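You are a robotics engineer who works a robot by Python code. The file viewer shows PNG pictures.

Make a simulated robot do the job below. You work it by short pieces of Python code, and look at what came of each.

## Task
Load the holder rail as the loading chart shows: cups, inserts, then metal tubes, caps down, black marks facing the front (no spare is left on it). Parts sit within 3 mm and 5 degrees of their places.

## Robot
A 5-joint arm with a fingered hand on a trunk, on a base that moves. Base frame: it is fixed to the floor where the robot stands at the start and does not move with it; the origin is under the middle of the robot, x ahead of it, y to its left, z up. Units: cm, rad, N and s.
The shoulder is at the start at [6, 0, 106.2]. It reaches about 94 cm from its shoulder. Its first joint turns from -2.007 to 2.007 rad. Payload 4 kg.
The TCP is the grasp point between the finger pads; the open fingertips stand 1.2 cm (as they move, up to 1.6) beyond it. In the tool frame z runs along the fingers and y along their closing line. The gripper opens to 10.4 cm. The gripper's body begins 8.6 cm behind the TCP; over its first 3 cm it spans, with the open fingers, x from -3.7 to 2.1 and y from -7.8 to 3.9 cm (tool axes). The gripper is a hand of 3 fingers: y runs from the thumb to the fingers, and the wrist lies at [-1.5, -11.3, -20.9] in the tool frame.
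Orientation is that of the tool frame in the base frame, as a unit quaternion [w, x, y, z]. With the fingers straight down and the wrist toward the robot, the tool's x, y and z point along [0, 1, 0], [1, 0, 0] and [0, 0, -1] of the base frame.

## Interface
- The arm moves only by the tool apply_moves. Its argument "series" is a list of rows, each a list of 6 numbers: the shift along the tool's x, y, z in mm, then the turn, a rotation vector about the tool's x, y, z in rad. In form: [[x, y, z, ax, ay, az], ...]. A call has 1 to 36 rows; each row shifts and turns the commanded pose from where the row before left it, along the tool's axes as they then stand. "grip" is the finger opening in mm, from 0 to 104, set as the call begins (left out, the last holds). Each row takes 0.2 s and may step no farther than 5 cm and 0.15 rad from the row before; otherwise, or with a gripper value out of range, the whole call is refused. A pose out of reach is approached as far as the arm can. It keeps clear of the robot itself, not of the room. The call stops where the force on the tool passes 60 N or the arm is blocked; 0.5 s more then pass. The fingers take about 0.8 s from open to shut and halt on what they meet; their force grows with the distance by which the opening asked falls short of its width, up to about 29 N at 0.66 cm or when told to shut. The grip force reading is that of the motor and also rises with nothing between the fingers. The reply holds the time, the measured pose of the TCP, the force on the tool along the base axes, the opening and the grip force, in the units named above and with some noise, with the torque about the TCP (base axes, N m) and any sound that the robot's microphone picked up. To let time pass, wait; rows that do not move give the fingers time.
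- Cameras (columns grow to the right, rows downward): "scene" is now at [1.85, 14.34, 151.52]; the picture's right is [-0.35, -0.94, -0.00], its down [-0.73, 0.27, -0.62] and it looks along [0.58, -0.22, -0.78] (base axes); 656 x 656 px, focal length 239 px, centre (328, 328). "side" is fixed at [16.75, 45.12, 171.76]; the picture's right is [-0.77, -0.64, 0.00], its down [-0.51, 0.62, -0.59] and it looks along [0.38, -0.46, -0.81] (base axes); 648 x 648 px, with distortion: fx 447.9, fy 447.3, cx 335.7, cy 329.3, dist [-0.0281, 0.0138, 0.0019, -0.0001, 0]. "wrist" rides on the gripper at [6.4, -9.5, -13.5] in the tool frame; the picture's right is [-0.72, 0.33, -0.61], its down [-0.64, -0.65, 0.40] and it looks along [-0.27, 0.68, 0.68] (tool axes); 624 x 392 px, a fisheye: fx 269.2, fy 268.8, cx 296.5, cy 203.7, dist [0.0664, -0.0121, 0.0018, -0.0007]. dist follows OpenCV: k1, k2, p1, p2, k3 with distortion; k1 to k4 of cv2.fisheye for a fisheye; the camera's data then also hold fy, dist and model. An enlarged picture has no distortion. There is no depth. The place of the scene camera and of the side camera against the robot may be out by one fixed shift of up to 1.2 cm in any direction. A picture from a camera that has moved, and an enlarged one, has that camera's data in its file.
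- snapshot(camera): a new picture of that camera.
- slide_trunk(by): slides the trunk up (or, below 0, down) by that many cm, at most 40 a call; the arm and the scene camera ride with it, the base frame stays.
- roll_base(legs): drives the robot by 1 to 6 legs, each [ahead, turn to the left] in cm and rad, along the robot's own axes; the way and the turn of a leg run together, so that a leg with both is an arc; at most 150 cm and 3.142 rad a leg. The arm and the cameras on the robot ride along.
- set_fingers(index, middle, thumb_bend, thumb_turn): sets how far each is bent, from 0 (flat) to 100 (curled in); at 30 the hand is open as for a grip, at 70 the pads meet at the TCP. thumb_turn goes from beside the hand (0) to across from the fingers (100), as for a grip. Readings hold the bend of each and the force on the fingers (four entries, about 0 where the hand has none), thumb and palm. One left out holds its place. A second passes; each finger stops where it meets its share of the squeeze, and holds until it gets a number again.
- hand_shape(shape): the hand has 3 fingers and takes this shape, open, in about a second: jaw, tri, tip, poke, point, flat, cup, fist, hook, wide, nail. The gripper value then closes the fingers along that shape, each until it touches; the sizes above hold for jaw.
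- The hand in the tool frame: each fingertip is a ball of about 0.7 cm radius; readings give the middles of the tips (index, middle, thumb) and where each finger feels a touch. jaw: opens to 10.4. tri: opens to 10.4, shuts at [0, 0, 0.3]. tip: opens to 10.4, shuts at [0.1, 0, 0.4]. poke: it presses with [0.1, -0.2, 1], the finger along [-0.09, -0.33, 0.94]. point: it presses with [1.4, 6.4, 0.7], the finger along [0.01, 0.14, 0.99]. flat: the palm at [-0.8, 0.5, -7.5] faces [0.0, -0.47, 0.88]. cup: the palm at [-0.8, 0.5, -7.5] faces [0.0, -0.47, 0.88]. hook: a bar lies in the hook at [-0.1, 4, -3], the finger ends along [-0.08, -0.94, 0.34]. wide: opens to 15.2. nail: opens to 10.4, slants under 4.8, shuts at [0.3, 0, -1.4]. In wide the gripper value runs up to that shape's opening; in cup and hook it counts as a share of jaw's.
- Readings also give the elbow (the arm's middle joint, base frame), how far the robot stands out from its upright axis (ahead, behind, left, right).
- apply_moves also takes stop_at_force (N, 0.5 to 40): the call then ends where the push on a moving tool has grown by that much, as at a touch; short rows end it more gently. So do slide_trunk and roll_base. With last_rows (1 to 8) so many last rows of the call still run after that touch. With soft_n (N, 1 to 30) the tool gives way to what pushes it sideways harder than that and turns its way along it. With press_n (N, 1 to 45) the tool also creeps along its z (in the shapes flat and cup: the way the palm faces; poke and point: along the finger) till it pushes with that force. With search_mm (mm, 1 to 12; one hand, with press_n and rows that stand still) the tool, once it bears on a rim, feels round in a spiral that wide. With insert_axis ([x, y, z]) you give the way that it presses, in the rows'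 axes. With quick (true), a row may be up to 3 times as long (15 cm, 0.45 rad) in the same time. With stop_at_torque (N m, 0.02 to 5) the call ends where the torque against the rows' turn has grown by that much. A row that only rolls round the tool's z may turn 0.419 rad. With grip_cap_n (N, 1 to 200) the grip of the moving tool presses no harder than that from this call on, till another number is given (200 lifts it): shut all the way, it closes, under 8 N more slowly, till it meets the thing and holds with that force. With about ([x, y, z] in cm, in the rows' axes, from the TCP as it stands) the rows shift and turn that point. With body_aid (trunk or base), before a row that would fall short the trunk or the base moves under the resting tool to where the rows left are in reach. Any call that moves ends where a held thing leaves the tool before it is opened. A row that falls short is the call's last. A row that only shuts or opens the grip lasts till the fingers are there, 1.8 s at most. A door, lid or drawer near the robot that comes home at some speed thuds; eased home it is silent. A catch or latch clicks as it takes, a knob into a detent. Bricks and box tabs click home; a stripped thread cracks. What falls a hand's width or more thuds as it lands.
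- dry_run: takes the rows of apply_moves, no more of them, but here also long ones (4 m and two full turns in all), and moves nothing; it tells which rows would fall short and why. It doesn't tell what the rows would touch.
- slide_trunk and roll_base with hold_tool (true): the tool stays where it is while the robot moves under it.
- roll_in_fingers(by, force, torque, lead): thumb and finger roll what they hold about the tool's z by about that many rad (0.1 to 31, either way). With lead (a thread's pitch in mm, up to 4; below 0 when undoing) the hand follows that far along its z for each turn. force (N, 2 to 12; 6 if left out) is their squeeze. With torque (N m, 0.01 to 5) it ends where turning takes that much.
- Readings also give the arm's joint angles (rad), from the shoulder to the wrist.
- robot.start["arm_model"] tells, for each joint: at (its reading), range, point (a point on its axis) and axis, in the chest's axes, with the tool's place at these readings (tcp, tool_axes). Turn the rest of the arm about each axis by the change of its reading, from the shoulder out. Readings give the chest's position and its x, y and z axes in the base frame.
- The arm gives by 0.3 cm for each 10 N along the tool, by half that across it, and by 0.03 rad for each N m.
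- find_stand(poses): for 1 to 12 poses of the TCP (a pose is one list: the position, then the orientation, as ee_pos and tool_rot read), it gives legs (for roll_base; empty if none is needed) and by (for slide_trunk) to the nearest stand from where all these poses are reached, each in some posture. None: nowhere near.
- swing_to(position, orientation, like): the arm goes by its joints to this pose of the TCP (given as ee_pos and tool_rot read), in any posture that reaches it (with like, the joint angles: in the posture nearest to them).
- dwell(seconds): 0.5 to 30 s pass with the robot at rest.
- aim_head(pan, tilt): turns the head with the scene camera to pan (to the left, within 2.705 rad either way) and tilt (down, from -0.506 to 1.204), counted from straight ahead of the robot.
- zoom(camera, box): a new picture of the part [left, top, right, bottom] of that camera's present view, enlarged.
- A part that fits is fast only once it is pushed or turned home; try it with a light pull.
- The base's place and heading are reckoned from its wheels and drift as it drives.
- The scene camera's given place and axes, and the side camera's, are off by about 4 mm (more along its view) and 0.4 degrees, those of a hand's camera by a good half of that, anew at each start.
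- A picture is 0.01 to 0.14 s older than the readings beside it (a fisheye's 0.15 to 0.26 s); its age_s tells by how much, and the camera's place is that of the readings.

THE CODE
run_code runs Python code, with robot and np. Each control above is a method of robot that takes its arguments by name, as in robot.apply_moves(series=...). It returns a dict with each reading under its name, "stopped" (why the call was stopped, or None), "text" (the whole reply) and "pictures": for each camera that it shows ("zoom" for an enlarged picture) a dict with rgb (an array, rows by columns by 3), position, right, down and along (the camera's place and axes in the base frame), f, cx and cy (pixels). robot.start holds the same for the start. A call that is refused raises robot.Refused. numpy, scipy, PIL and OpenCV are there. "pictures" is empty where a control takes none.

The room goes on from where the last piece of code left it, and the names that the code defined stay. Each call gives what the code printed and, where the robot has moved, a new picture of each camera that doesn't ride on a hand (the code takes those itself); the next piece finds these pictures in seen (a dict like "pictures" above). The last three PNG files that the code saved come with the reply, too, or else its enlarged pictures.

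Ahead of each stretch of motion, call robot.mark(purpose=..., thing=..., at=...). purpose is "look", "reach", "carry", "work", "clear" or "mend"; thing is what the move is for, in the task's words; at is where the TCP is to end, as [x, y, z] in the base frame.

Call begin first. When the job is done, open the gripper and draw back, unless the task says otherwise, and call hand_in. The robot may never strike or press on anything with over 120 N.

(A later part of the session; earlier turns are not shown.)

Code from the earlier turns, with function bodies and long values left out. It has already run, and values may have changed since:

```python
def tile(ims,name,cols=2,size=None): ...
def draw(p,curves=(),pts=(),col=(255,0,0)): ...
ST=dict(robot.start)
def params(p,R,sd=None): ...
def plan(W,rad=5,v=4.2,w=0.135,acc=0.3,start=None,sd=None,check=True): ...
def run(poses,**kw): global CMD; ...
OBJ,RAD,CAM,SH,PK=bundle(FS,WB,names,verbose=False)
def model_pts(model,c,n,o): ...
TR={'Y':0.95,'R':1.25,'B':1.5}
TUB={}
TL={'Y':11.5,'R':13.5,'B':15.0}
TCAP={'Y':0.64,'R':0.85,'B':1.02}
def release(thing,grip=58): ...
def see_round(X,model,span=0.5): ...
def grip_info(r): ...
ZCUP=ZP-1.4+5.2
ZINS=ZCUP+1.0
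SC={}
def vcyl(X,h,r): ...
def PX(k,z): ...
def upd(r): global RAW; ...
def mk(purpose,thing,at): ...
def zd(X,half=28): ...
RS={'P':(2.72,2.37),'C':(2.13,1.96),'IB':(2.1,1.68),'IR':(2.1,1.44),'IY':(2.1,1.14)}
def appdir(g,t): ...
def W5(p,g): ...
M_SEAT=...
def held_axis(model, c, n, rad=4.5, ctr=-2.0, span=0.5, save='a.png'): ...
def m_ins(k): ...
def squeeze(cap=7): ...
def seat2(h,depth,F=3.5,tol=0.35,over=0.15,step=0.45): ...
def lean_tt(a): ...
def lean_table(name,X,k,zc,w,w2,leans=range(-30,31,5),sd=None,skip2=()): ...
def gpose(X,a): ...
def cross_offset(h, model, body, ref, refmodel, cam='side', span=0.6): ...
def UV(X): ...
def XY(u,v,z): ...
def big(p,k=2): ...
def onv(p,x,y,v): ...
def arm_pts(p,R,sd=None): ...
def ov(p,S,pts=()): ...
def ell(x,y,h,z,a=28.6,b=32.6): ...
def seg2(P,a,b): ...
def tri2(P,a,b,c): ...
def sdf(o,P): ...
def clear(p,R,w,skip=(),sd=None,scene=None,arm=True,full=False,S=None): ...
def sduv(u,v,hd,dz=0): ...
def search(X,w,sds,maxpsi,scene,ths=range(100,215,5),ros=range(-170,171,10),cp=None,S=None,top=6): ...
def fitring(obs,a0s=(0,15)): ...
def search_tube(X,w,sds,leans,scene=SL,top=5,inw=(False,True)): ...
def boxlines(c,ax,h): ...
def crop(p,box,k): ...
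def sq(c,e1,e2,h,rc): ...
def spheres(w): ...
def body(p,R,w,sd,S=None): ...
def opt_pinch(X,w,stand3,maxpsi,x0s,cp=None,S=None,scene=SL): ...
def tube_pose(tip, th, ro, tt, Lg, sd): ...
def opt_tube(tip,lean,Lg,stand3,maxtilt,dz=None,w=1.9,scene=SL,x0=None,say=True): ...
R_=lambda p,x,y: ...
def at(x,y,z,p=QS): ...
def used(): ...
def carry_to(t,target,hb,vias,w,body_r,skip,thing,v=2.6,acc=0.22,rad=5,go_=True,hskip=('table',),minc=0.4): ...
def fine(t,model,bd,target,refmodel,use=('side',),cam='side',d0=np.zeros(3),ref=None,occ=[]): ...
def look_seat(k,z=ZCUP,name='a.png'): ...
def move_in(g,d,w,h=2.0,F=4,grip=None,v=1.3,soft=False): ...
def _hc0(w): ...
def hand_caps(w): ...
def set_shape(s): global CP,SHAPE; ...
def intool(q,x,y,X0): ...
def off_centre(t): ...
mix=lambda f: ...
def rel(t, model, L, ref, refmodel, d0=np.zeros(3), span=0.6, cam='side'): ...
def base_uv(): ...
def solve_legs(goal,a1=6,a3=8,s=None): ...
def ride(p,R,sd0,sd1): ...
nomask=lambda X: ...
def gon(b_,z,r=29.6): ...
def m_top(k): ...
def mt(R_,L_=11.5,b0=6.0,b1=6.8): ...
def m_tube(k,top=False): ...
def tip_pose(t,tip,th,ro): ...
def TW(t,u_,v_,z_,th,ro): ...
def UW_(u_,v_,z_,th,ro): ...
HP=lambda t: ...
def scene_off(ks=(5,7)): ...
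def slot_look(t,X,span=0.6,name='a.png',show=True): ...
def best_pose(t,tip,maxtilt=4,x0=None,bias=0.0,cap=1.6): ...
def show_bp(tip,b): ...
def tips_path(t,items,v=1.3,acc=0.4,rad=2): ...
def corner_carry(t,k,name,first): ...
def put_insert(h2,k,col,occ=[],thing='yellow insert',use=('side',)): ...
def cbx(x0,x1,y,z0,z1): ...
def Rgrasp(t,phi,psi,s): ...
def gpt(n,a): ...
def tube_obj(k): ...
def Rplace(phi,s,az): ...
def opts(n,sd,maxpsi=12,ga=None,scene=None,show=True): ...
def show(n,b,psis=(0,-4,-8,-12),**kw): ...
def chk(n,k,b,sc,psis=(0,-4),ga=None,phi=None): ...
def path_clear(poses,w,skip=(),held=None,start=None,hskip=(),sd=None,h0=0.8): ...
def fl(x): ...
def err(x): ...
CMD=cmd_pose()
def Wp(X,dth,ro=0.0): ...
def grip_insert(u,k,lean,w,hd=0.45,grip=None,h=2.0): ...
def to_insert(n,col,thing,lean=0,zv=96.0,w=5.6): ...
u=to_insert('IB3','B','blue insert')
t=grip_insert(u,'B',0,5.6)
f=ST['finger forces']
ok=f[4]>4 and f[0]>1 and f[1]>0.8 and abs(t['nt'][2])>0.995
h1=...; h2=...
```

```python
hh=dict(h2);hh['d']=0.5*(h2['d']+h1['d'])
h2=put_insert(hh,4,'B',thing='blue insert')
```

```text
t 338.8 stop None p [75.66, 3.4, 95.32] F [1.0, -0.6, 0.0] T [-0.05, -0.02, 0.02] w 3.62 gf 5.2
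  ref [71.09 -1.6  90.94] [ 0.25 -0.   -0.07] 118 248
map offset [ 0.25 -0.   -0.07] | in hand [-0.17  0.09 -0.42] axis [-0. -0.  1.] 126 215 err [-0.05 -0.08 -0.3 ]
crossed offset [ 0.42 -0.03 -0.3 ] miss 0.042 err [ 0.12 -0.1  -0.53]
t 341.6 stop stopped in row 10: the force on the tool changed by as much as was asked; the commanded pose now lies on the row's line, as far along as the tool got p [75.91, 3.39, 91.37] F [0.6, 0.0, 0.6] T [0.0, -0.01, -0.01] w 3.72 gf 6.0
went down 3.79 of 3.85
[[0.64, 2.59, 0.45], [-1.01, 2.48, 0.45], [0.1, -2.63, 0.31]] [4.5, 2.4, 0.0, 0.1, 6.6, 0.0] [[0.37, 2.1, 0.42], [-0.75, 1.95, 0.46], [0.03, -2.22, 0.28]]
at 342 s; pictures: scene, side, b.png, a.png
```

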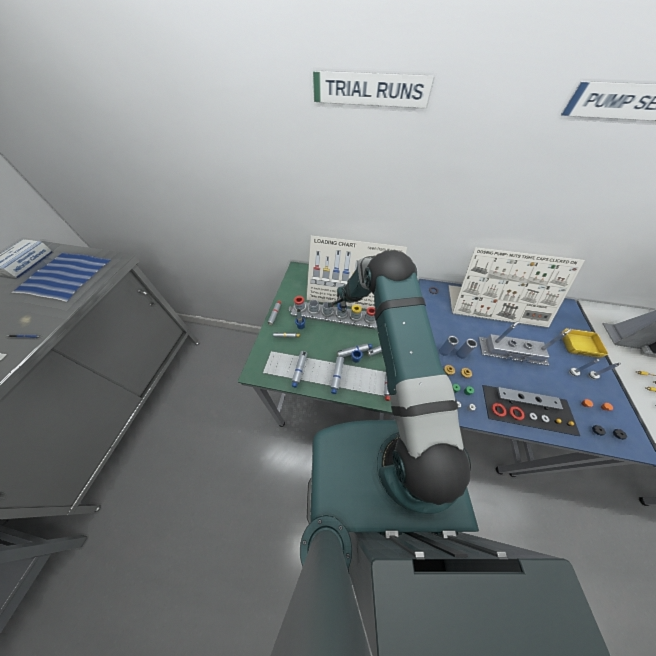

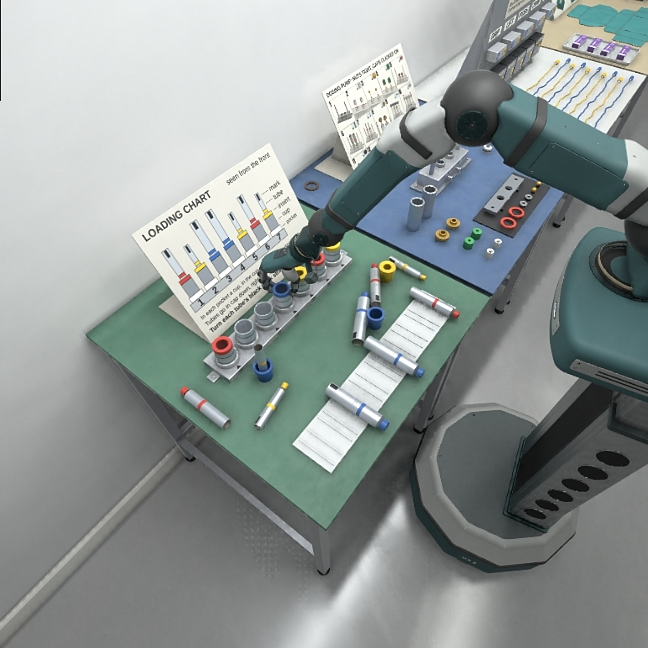

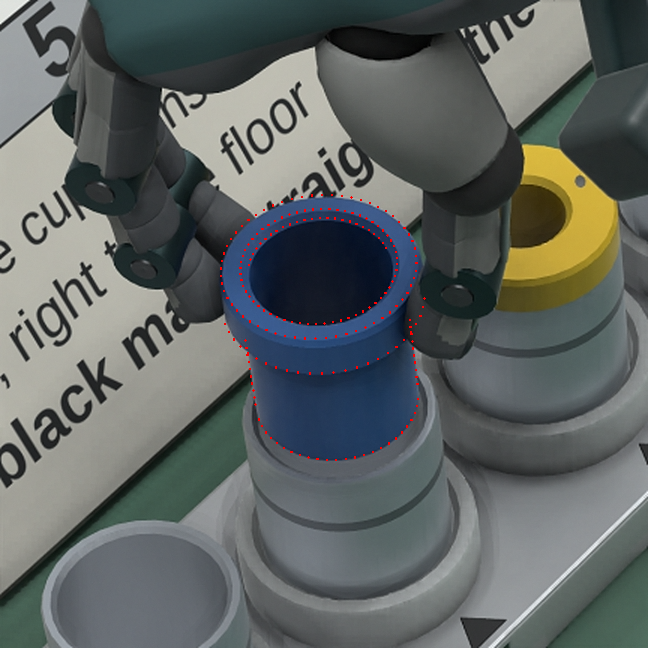

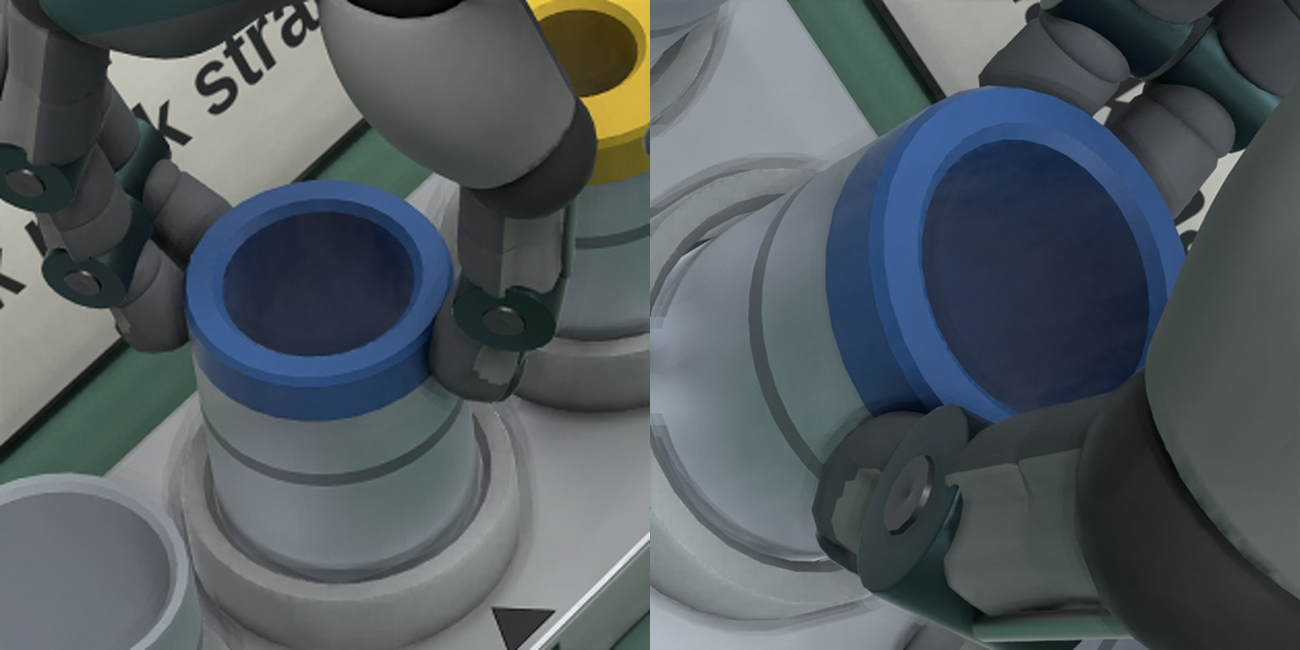

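```python
SC['cup4']=vcyl(PX(4,ZINS),6.2,2.2)
r=release('blue insert',56)
u=to_insert('IB2','B','blue insert',zv=95.0)
```

```text
t 342.7 stop None p [75.92, 3.4, 91.34] F [0.8, 0.1, -0.1] T [-0.01, 0.03, 0.04] w 5.5 gf 0.0
10 rows; clearance [('cup4', (0.39, (0.0, -3.5, 0.3), '1/28')), ('IB2', (1.98, (0.6, 3.5, 0.4), '28/28')), ('cup3', (2.88, (0.6, 3.5, 0.4), '1/28')), ('B1', (3.02, (0.6, 3.5, 0.4), '28/28')), ('cup5', (3.23, (-1.1, 3.5, 0.4), '10/28')), ('P4', (4.12, (0.0, -3.5, 0.3), '1/28'))]
t 345.1 stop None p [56.23, -8.71, 91.23] F [0.2, -0.3, 0.5] T [-0.02, -0.01, 0.01] w 5.5 gf 0.0
seen [ 50.98 -12.13  88.26] thought [ 50.87 -12.25  88.3 ] 159 215
at 345 s; pictures: scene, side, a.png
```

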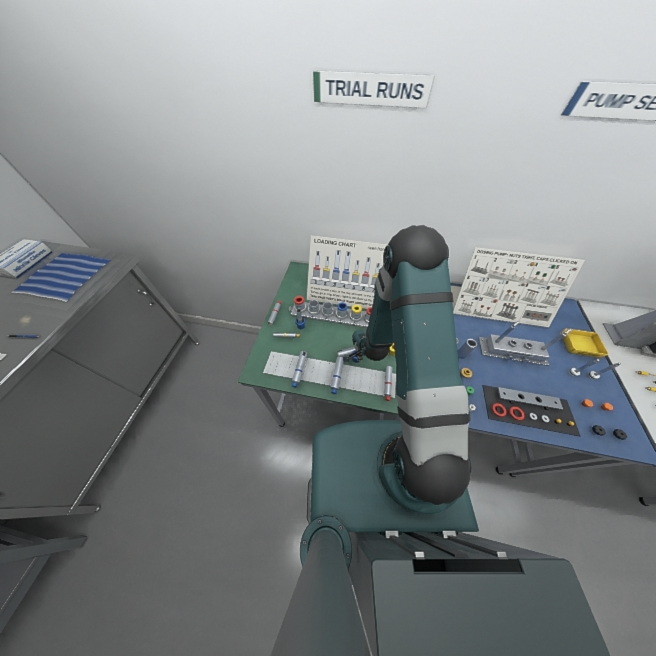

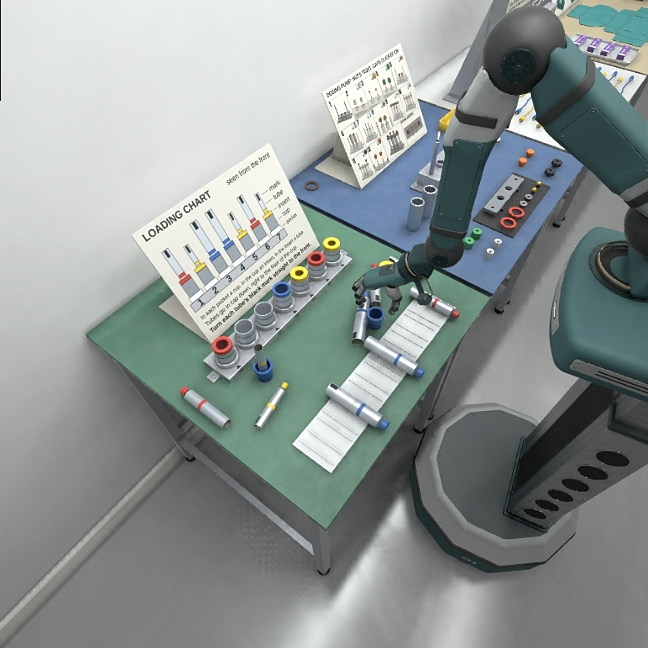

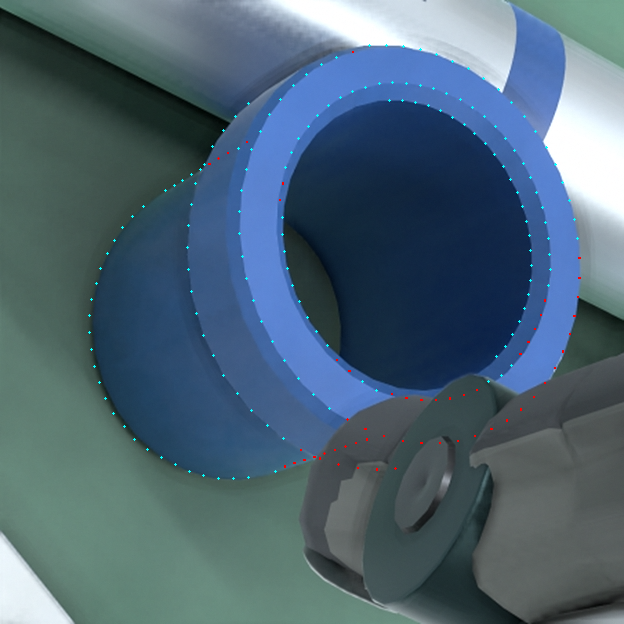

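```python
t=grip_insert(u,'B',0,5.6,hd=0.33)
f=ST['finger forces'];ok=f[4]>4 and f[0]>1 and f[1]>0.8 and abs(t['nt'][2])>0.995
print(ok)
if ok:
    p0=CMD[0];tg=PX(3,ZCUP+1.0)
    r=carry_to(t,tg,-4.4,[p0+[-0.35,-0.2,3.5],p0+[2,2,8],PX(3,97.8)+[-4,-3,0]],4.4,1.8,('IB2',),'blue insert',v=3.0,minc=0.05,rad=4)
    if r:
        SC.pop('IB2',None)
        h2,h1=fine(t,m_ins('B'),(2.2,-4.4),PX(3,ZCUP),M_SEAT)
```

```text
4 rows; clearance [('B1', (0.3, (-1.1, 3.5, 0.4), '4/4')), ('IB2', (0.51, (0.0, -3.5, 0.3), '4/4')), ('mat', (2.81, (0.0, -3.5, 0.3), '4/4')), ('table', (3.3, (0.6, 3.5, 0.4), '4/4')), ('R2', (5.3, (-1.1, 3.5, 0.4), '1/4'))]
t 346.6 stop None p [56.14, -8.83, 88.4] F [-0.4, -0.1, 0.5] T [-0.03, 0.03, -0.02] w 5.5 gf 0.0
to go (tool) [0.02 0.12 0.23] 139
t 347.3 stop None p [56.27, -8.78, 88.32] F [1.0, -1.1, -0.6] T [0.04, 0.03, 0.01] w 4.37 gf 0.0
t 348.0 stop None p [56.27, -8.78, 88.31] F [-0.5, 0.4, -0.3] T [-0.01, 0.02, -0.02] w 3.86 gf 6.9
[[0.59, 2.54, 0.38], [-1.12, 2.54, 0.39], [-0.05, -2.75, 0.26]] [4.3, 1.4, 0.0, 0.0, 5.6, 0.0] [[0.53, 1.93, 0.38], [-1.03, 1.95, 0.36], [-0.07, -2.2, 0.29]]
axis through [-0.21 -0.    0.38] dir [ 0.    0.01 -1.  ] h -0.71 world [0.01 0.01 1.  ] 126 215
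True
15 rows; clearance [('held-B1', (0.27, '2/35')), ('B1', (0.59, (0.6, 2.9, 0.4), '1/35')), ('held-cup3', (1.0, '35/35')), ('held-cup4', (1.7, '31/35')), ('held-mat', (2.06, '2/35')), ('held-cup2', (2.77, '35/35'))]
t 351.5 stop None p [74.8, 9.88, 96.1] F [0.0, 0.2, 0.1] T [0.02, -0.02, 0.01] w 3.71 gf 6.5
[[0.63, 2.41, 0.37], [-1.06, 2.45, 0.43], [-0.05, -2.76, 0.32]] [4.1, 2.1, 0.1, 0.0, 6.0, 0.0] [[0.4, 1.9, 0.43], [-1.04, 1.97, 0.32], [-0.13, -2.24, 0.35]]
  ref [70.76  4.97 90.94] [ 0.42  0.02 -0.12] 143 248
map offset [ 0.42  0.02 -0.12] | in hand [-0.28  0.1  -0.22] axis [ 0. -0.  1.] 125 215 err [ 0.14  0.13 -1.05]
crossed offset [ 0.46  0.01 -0.18] miss 0.005 err [ 0.18  0.12 -1.11]
at 351 s; pictures: scene, side, a.png, b.png
```

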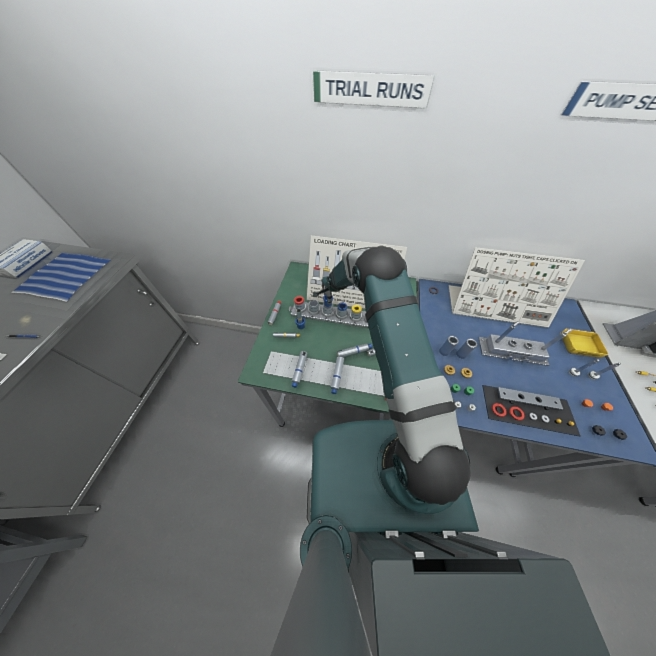

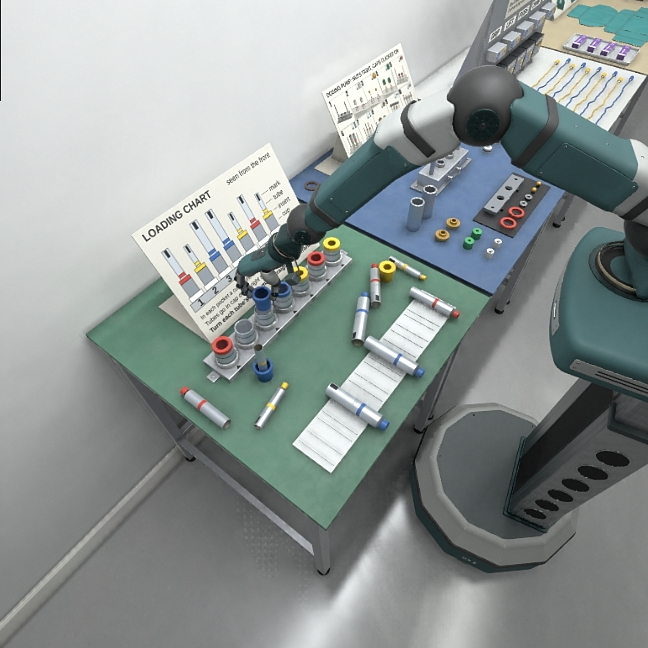

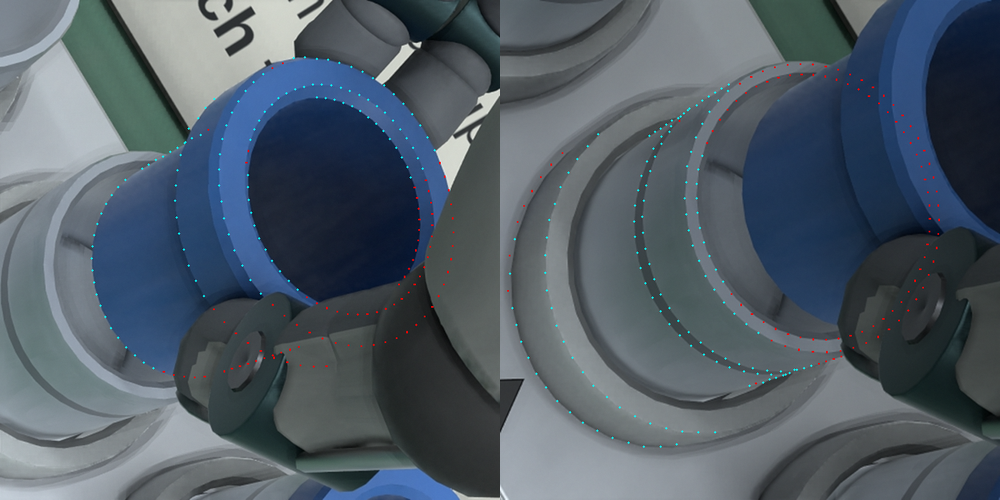

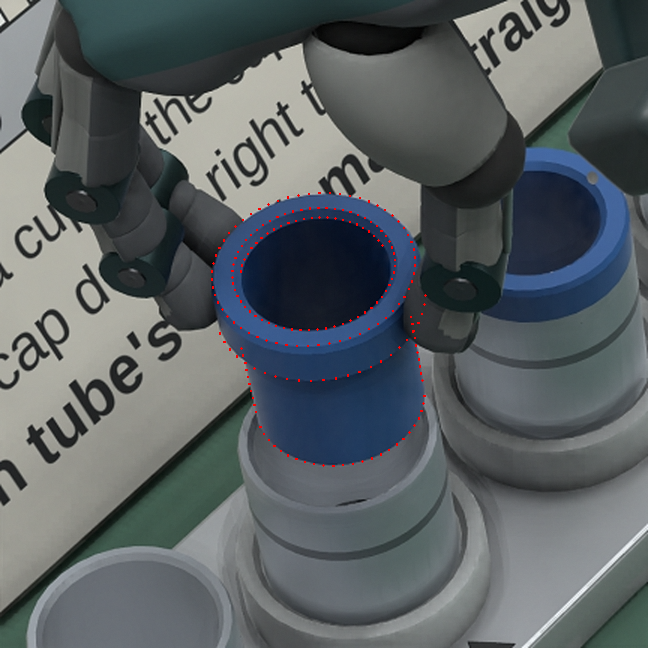

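```python
h2=put_insert(h2,3,'B',thing='blue insert')
```

```text
t 352.4 stop None p [74.94, 10.08, 95.49] F [0.2, 0.2, -0.3] T [-0.03, 0.02, 0.03] w 3.64 gf 6.9
  ref [70.76  4.97 90.94] [ 0.34  0.16 -0.12] 127 248
map offset [ 0.34  0.16 -0.12] | in hand [-0.28  0.13 -0.21] axis [-0.02 -0.    1.  ] 126 215 err [-0.26  0.03 -0.33]
crossed offset [ 0.3   0.17 -0.03] miss 0.045 err [-0.29  0.04 -0.24]
t 354.7 stop None p [74.79, 10.06, 91.78] F [0.3, 0.0, 2.2] T [-0.01, 0.06, -0.05] w 3.65 gf 6.6
went down 3.81 of 3.67
[[0.63, 2.41, 0.37], [-1.16, 2.51, 0.4], [-0.05, -2.76, 0.32]] [4.0, 2.5, 0.0, 0.1, 6.7, 0.1] [[0.44, 2.02, 0.45], [-1.12, 1.88, 0.48], [-0.1, -2.2, 0.31]]
at 355 s; pictures: scene, side, b.png, a.png
```

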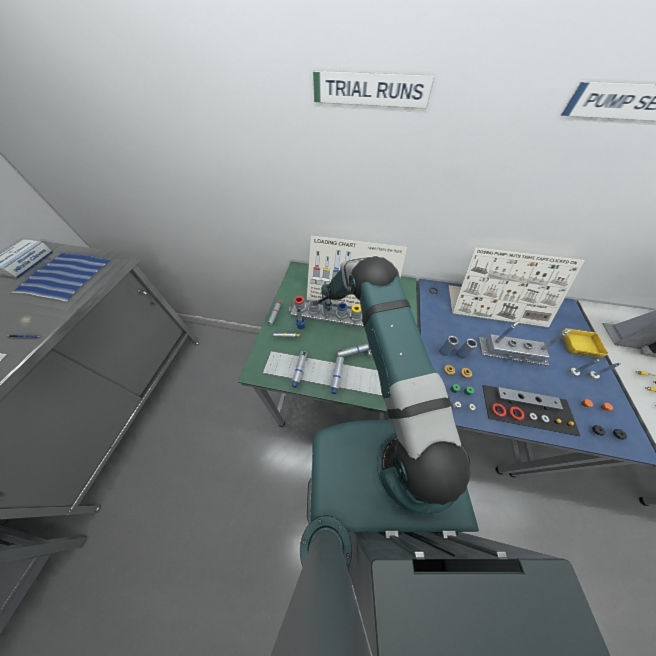

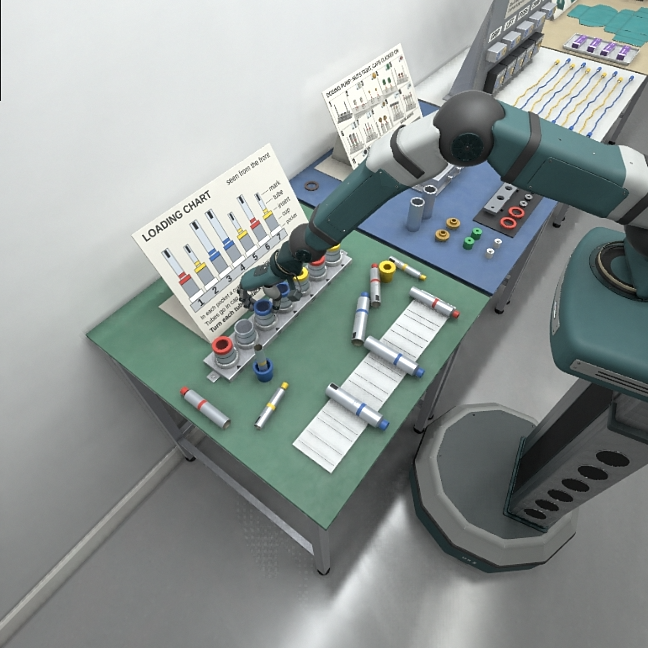

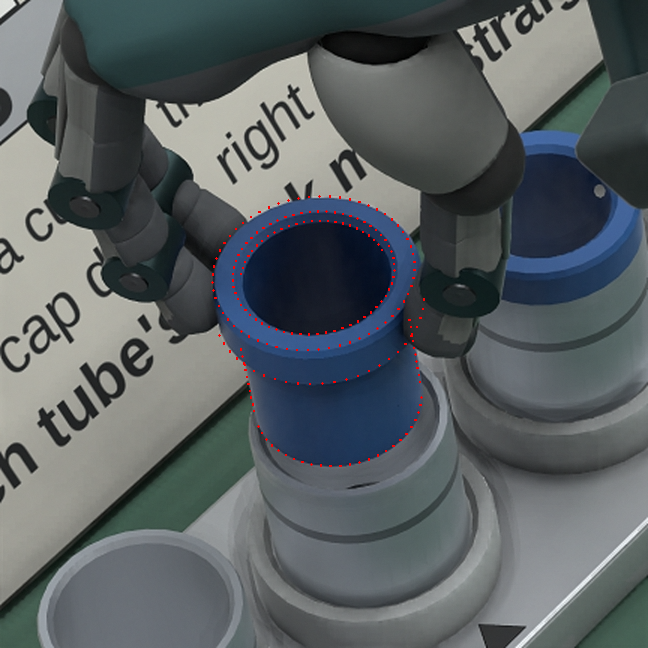

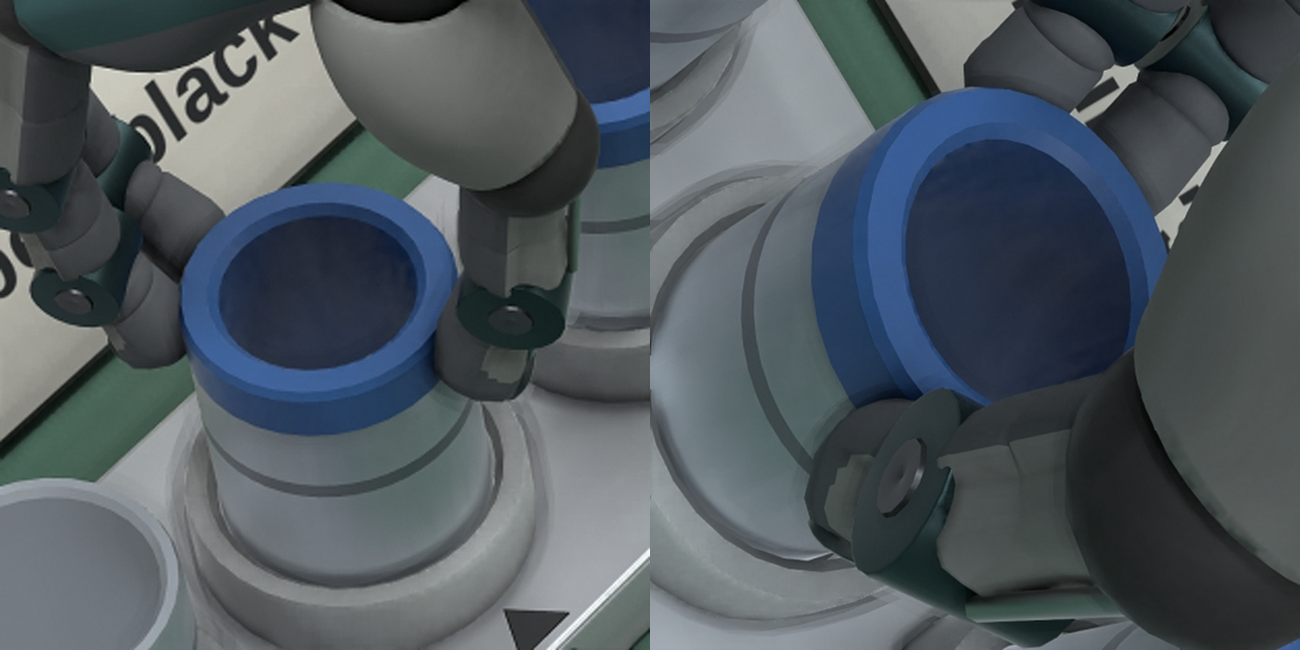

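```python
SC['cup3']=vcyl(PX(3,ZINS),6.2,2.2)
r=release('blue insert',56)
u=to_insert('IY1','Y','yellow insert',zv=95.0)
```

```text
t 355.8 stop None p [74.73, 10.07, 91.57] F [-0.1, 0.6, -0.8] T [-0.02, -0.01, -0.01] w 5.47 gf 0.0
13 rows; clearance [('cup3', (0.54, (0.0, -3.5, 0.3), '1/40')), ('IY1', (1.98, (0.6, 3.5, 0.4), '40/40')), ('cup5', (2.31, (-1.1, 3.5, 0.4), '18/40')), ('cup2', (2.32, (0.6, 3.5, 0.4), '1/40')), ('cup4', (2.37, (0.6, 3.5, 0.4), '14/40')), ('cup6', (3.42, (-1.1, 3.5, 0.4), '24/40'))]
t 358.9 stop None p [64.33, -22.32, 91.17] F [0.7, 1.1, 0.1] T [0.01, -0.01, 0.03] w 5.5 gf 0.0
seen [ 57.78 -26.7   88.22] thought [ 57.81 -26.51  88.3 ] 166 215
at 359 s; pictures: scene, side, a.png
```

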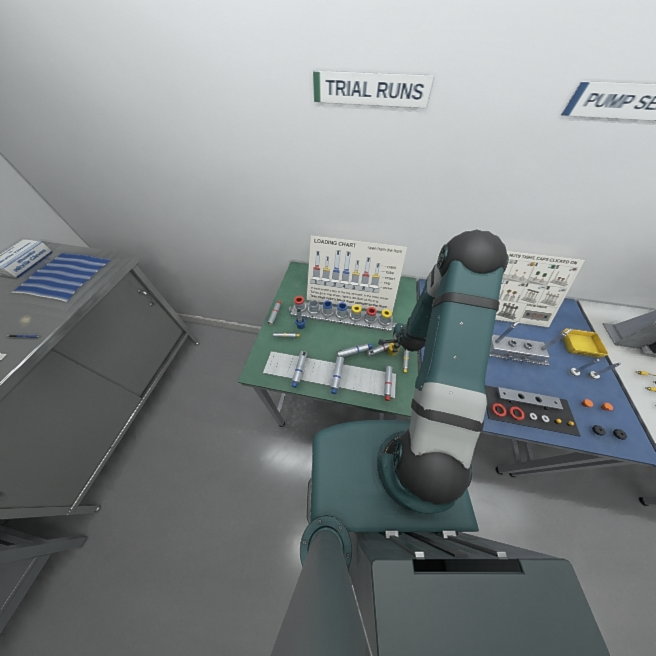

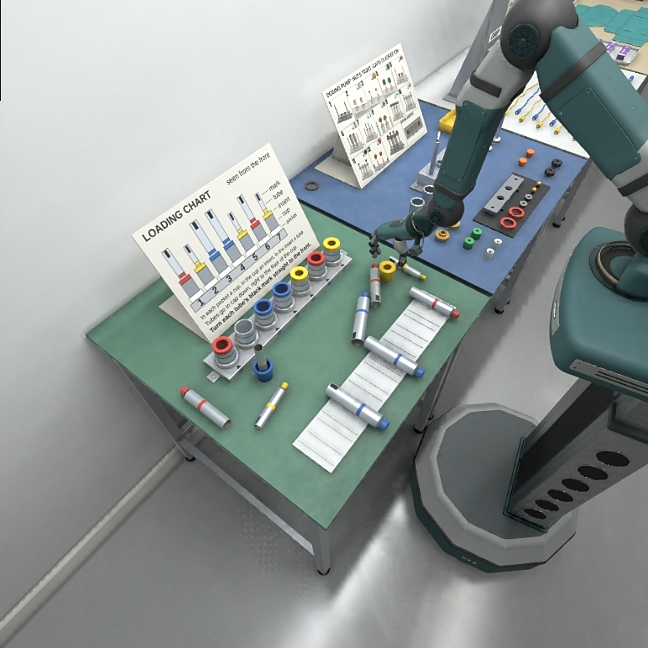

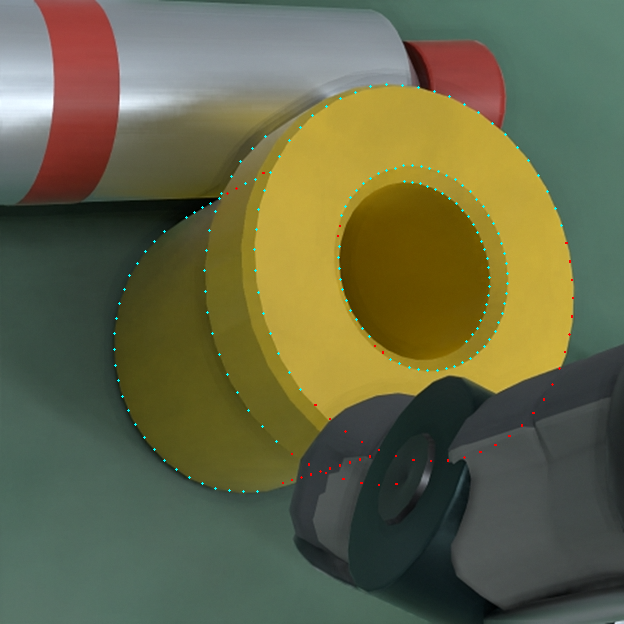

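```python
t=grip_insert(u,'Y',0,5.6,hd=0.36)
f=ST['finger forces'];ok=f[4]>4 and f[0]>1 and f[1]>0.8 and abs(t['nt'][2])>0.995
print(ok)
if ok:
    p0=CMD[0];tg=PX(2,ZCUP+1.0)
    r=carry_to(t,tg,-4.4,[p0+[-0.35,-0.25,3.5],p0+[1,3,8.5],PX(3,98.2)+[-3,0,0],PX(2,97.6)+[-0.7,-1,0]],4.4,1.8,('IY1',),'yellow insert',v=3.0,minc=0.05,rad=4)
    if r:
        SC.pop('IY1',None)
        h2,h1=fine(t,m_ins('Y'),(2.2,-4.4),PX(2,ZCUP),M_SEAT)
```

```text
4 rows; clearance [('IY1', (0.53, (0.6, 3.5, 0.4), '3/4')), ('R2', (0.72, (0.6, 3.5, 0.4), '4/4')), ('table', (3.22, (0.6, 3.5, 0.4), '4/4')), ('R3', (3.86, (0.0, -4.1, -1.4), '4/4')), ('Y3', (5.58, (-1.1, 3.5, 0.4), '1/4'))]
t 360.4 stop None p [64.31, -22.71, 88.49] F [0.3, 0.3, 0.4] T [0.02, -0.02, 0.0] w 5.5 gf 0.0
to go (tool) [ 0.23 -0.01  0.27] 153
t 361.0 stop None p [64.29, -22.68, 88.18] F [0.3, 0.2, 0.2] T [0.01, -0.01, -0.01] w 4.57 gf 0.1
t 361.7 stop None p [64.3, -22.67, 88.19] F [-0.1, 0.2, 0.7] T [-0.02, 0.01, 0.01] w 3.79 gf 6.0
[[0.62, 2.46, 0.42], [-1.09, 2.51, 0.41], [-0.02, -2.9, 0.34]] [3.5, 0.4, 0.1, 0.0, 4.1, 0.1] [[0.49, 2.05, 0.39], [-0.99, 1.86, 0.41], [0.15, -2.29, 0.28]]
axis through [-0.06  0.04  0.38] dir [ 0.01  0.   -1.  ] h -0.55 world [0.   0.01 1.  ] 138 215
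False
at 362 s; pictures: scene, side, a.png
```

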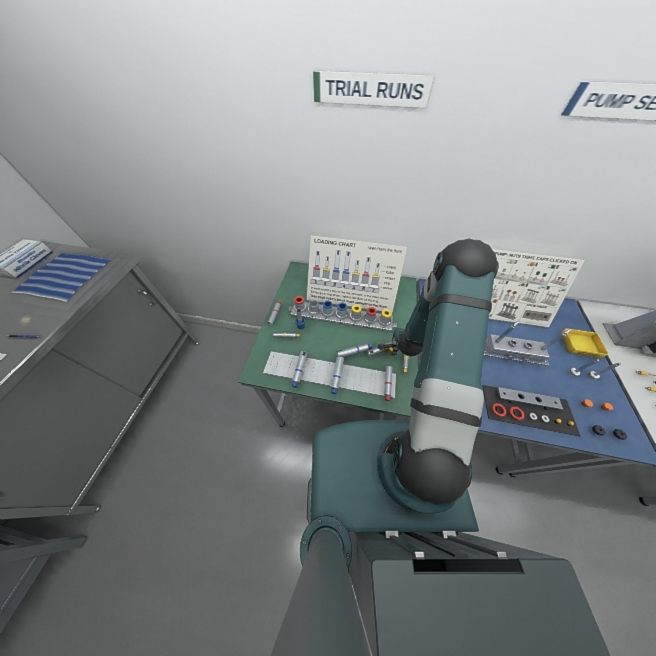

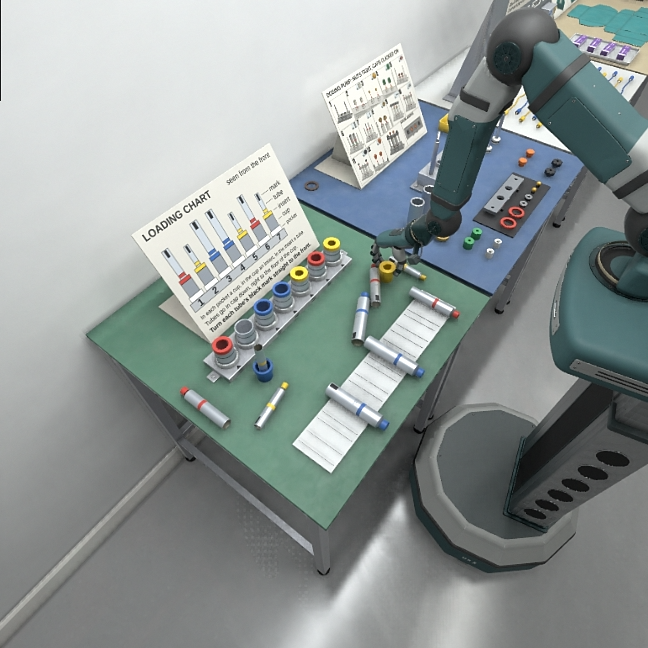

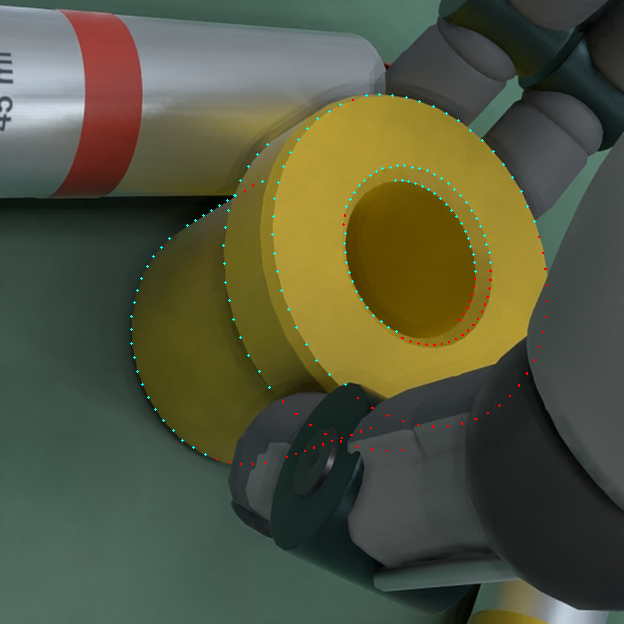

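```python
r=upd(robot.dwell(seconds=0.5));grip_info(r)
f=ST['finger forces'];ok=f[4]>4 and f[0]>1 and f[1]>0.6
print(ok)
if ok:
    t=held_axis(m_ins('Y'),t['ct'],t['nt'])
    p0=CMD[0];tg=PX(2,ZCUP+1.0)
    r=carry_to(t,tg,-4.4,[p0+[-0.35,-0.25,3.5],p0+[1,3,8.5],PX(3,98.2)+[-3,0,0],PX(2,97.6)+[-0.7,-1,0]],4.4,1.8,('IY1',),'yellow insert',v=3.0,minc=0.05,rad=4)
    if r:
        SC.pop('IY1',None)
        h2,h1=fine(t,m_ins('Y'),(2.2,-4.4),PX(2,ZCUP),M_SEAT)
```

```text
[[0.62, 2.46, 0.42], [-1.13, 2.39, 0.39], [0.01, -2.87, 0.3]] [4.7, 1.1, 0.0, 0.0, 5.6, 0.1] [[0.54, 2.0, 0.4], [-0.88, 1.91, 0.43], [0.12, -2.15, 0.28]]
True
axis through [-0.07  0.12  0.38] dir [ 0.01  0.   -1.  ] h -0.58 world [0.   0.01 1.  ] 137 215
20 rows; clearance [('held-R2', (0.19, '2/50')), ('held-cup2', (1.0, '50/50')), ('R2', (1.08, (0.6, 2.9, 0.4), '1/50')), ('held-cup3', (1.57, '47/50')), ('held-cup4', (2.05, '35/50')), ('held-cup1', (2.58, '50/50'))]
t 366.6 stop None p [74.14, 16.36, 96.3] F [0.4, 0.2, -0.7] T [0.02, -0.01, 0.03] w 3.51 gf 7.3
[[0.63, 2.56, 0.54], [-1.09, 2.36, 0.26], [0.01, -2.87, 0.3]] [5.2, 1.3, 0.0, 0.1, 6.2, 0.0] [[0.49, 1.95, 0.52], [-0.93, 1.88, 0.31], [0.09, -2.1, 0.29]]
  ref [70.43 11.54 90.94] [ 0.46  0.17 -0.21] 151 248
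map offset [ 0.46  0.17 -0.21] | in hand [-0.03  0.14 -0.14] axis [-0.02  0.05  1.  ] 139 215 err [ 0.14  0.38 -1.2 ]
crossed offset [ 0.38  0.17 -0.11] miss 0.036 err [ 0.06  0.38 -1.09]
at 367 s; pictures: scene, side, a.png, b.png
```

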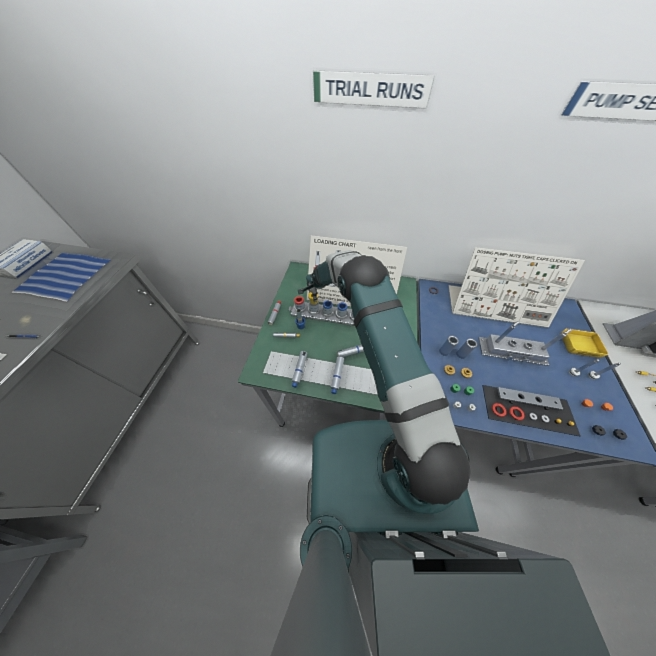

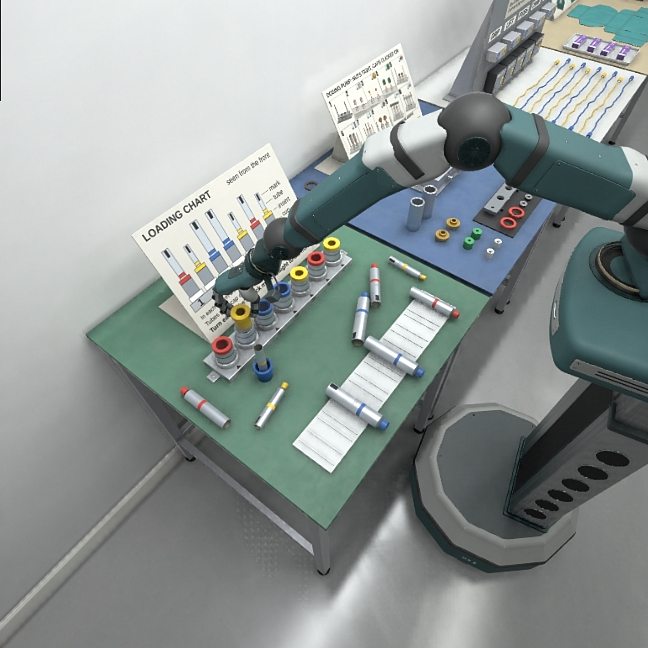

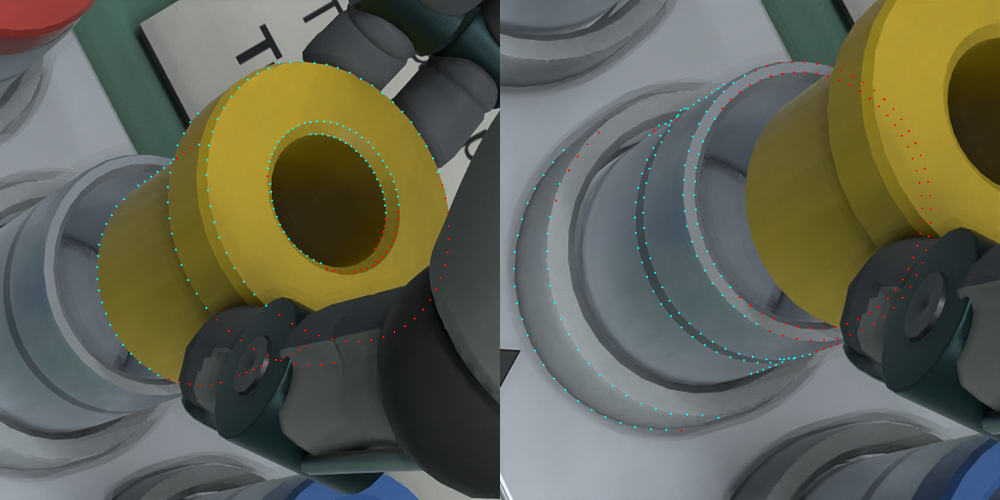

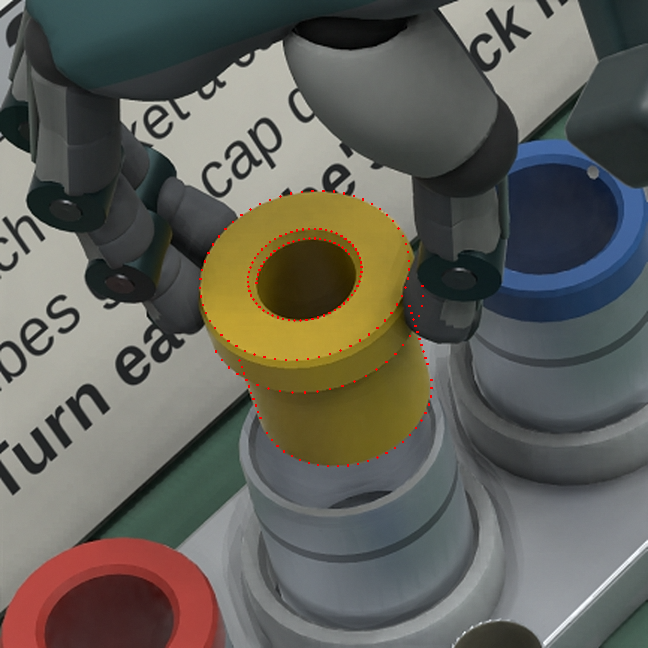

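```python
h2=put_insert(h2,2,'Y',thing='yellow insert')
```

```text
t 367.5 stop None p [74.05, 16.45, 95.64] F [0.2, -0.7, -0.2] T [0.0, 0.04, -0.02] w 3.51 gf 7.1
  ref [70.43 11.54 90.94] [0.28 0.13 0.11] 92 248
map offset [0.28 0.13 0.11] | in hand [-0.03  0.13 -0.15] axis [-0.01  0.    1.  ] 138 215 err [-0.   -0.11 -0.2 ]
crossed offset [ 0.54  0.11 -0.33] miss 0.017 err [ 0.26 -0.13 -0.63]
t 370.3 stop stopped in row 10: the force on the tool changed by as much as was asked; the commanded pose now lies on the row's line, as far along as the tool got p [74.21, 16.37, 91.73] F [-0.5, 0.1, 1.0] T [-0.03, 0.06, 0.0] w 3.49 gf 7.0
went down 3.81 of 3.88
[[0.53, 2.43, 0.42], [-1.06, 2.38, 0.48], [0.01, -2.87, 0.3]] [5.7, 1.2, 0.0, 0.0, 6.9, 0.1] [[0.49, 1.98, 0.42], [-0.86, 1.84, 0.51], [0.07, -2.33, 0.28]]
at 370 s; pictures: scene, side, b.png, a.png
```

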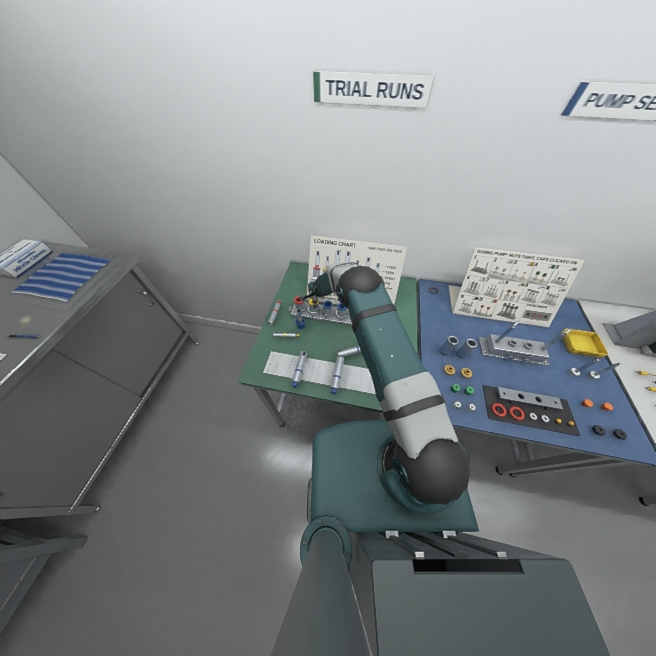

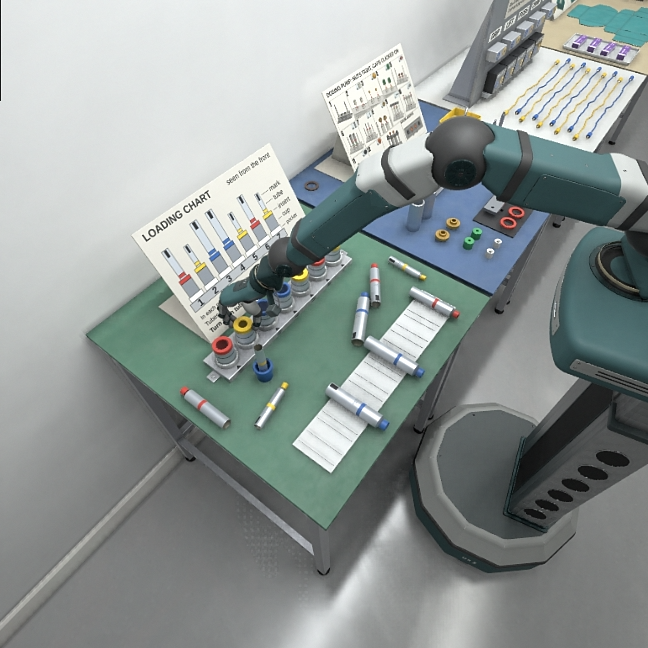

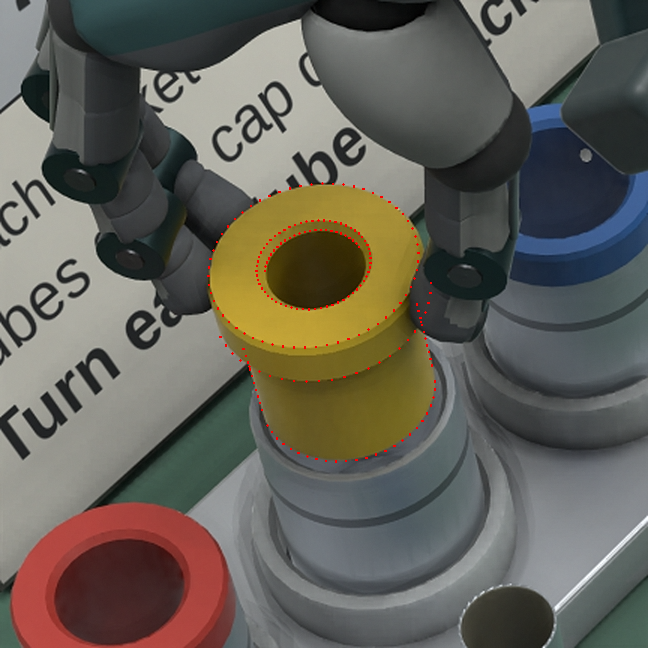

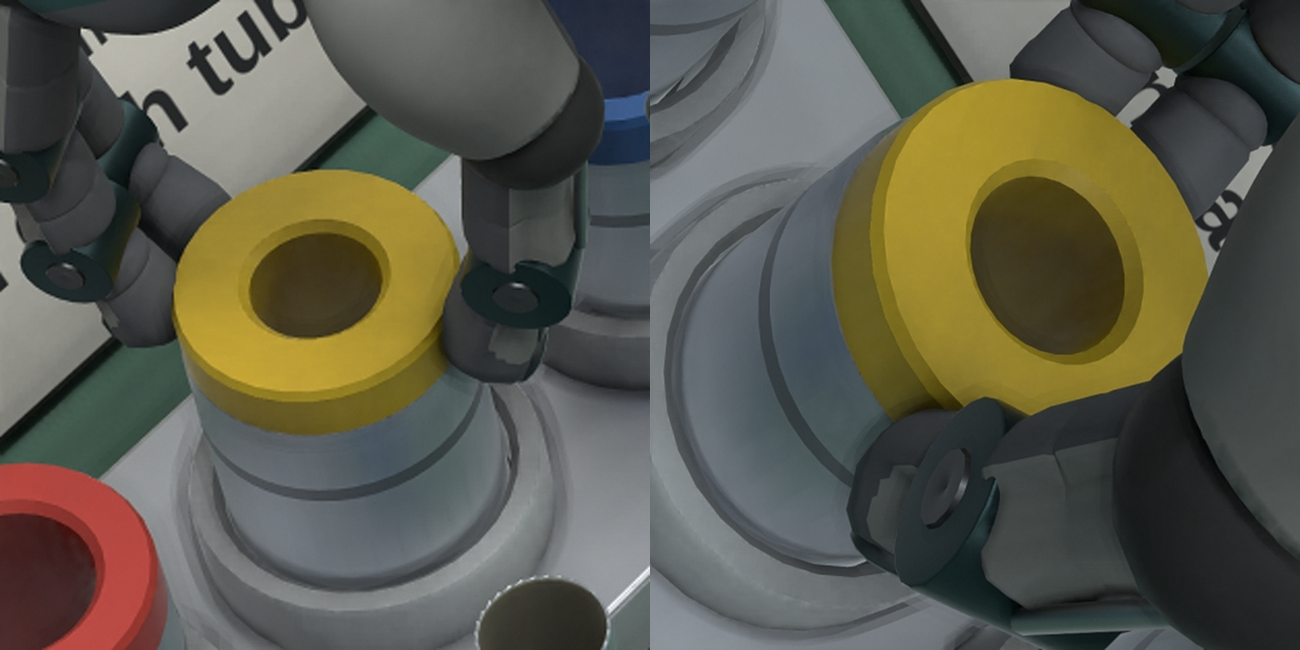

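```python
print(RS,TR,TL,TCAP)
ims=[]
for n in ('B1','R2','B2','R1','Y2','Y3'):
    T=TUB[n];k=n[0];q=zd(T['c'],46)
    ims.append(draw(q,[model_pts(m_tube(k),T['end'],-T['t'],q['position'])[0]]))
tile(ims,'a.png',3,520)
```

```text
{'P': (2.72, 2.37), 'C': (2.13, 1.96), 'IB': (2.1, 1.68), 'IR': (2.1, 1.44), 'IY': (2.1, 1.14)} {'Y': 0.928, 'R': 1.25, 'B': 1.5} {'Y': 11.5, 'R': 13.5, 'B': 15.0} {'Y': 0.64, 'R': 0.85, 'B': 1.02}
at 370 s; pictures: a.png
```

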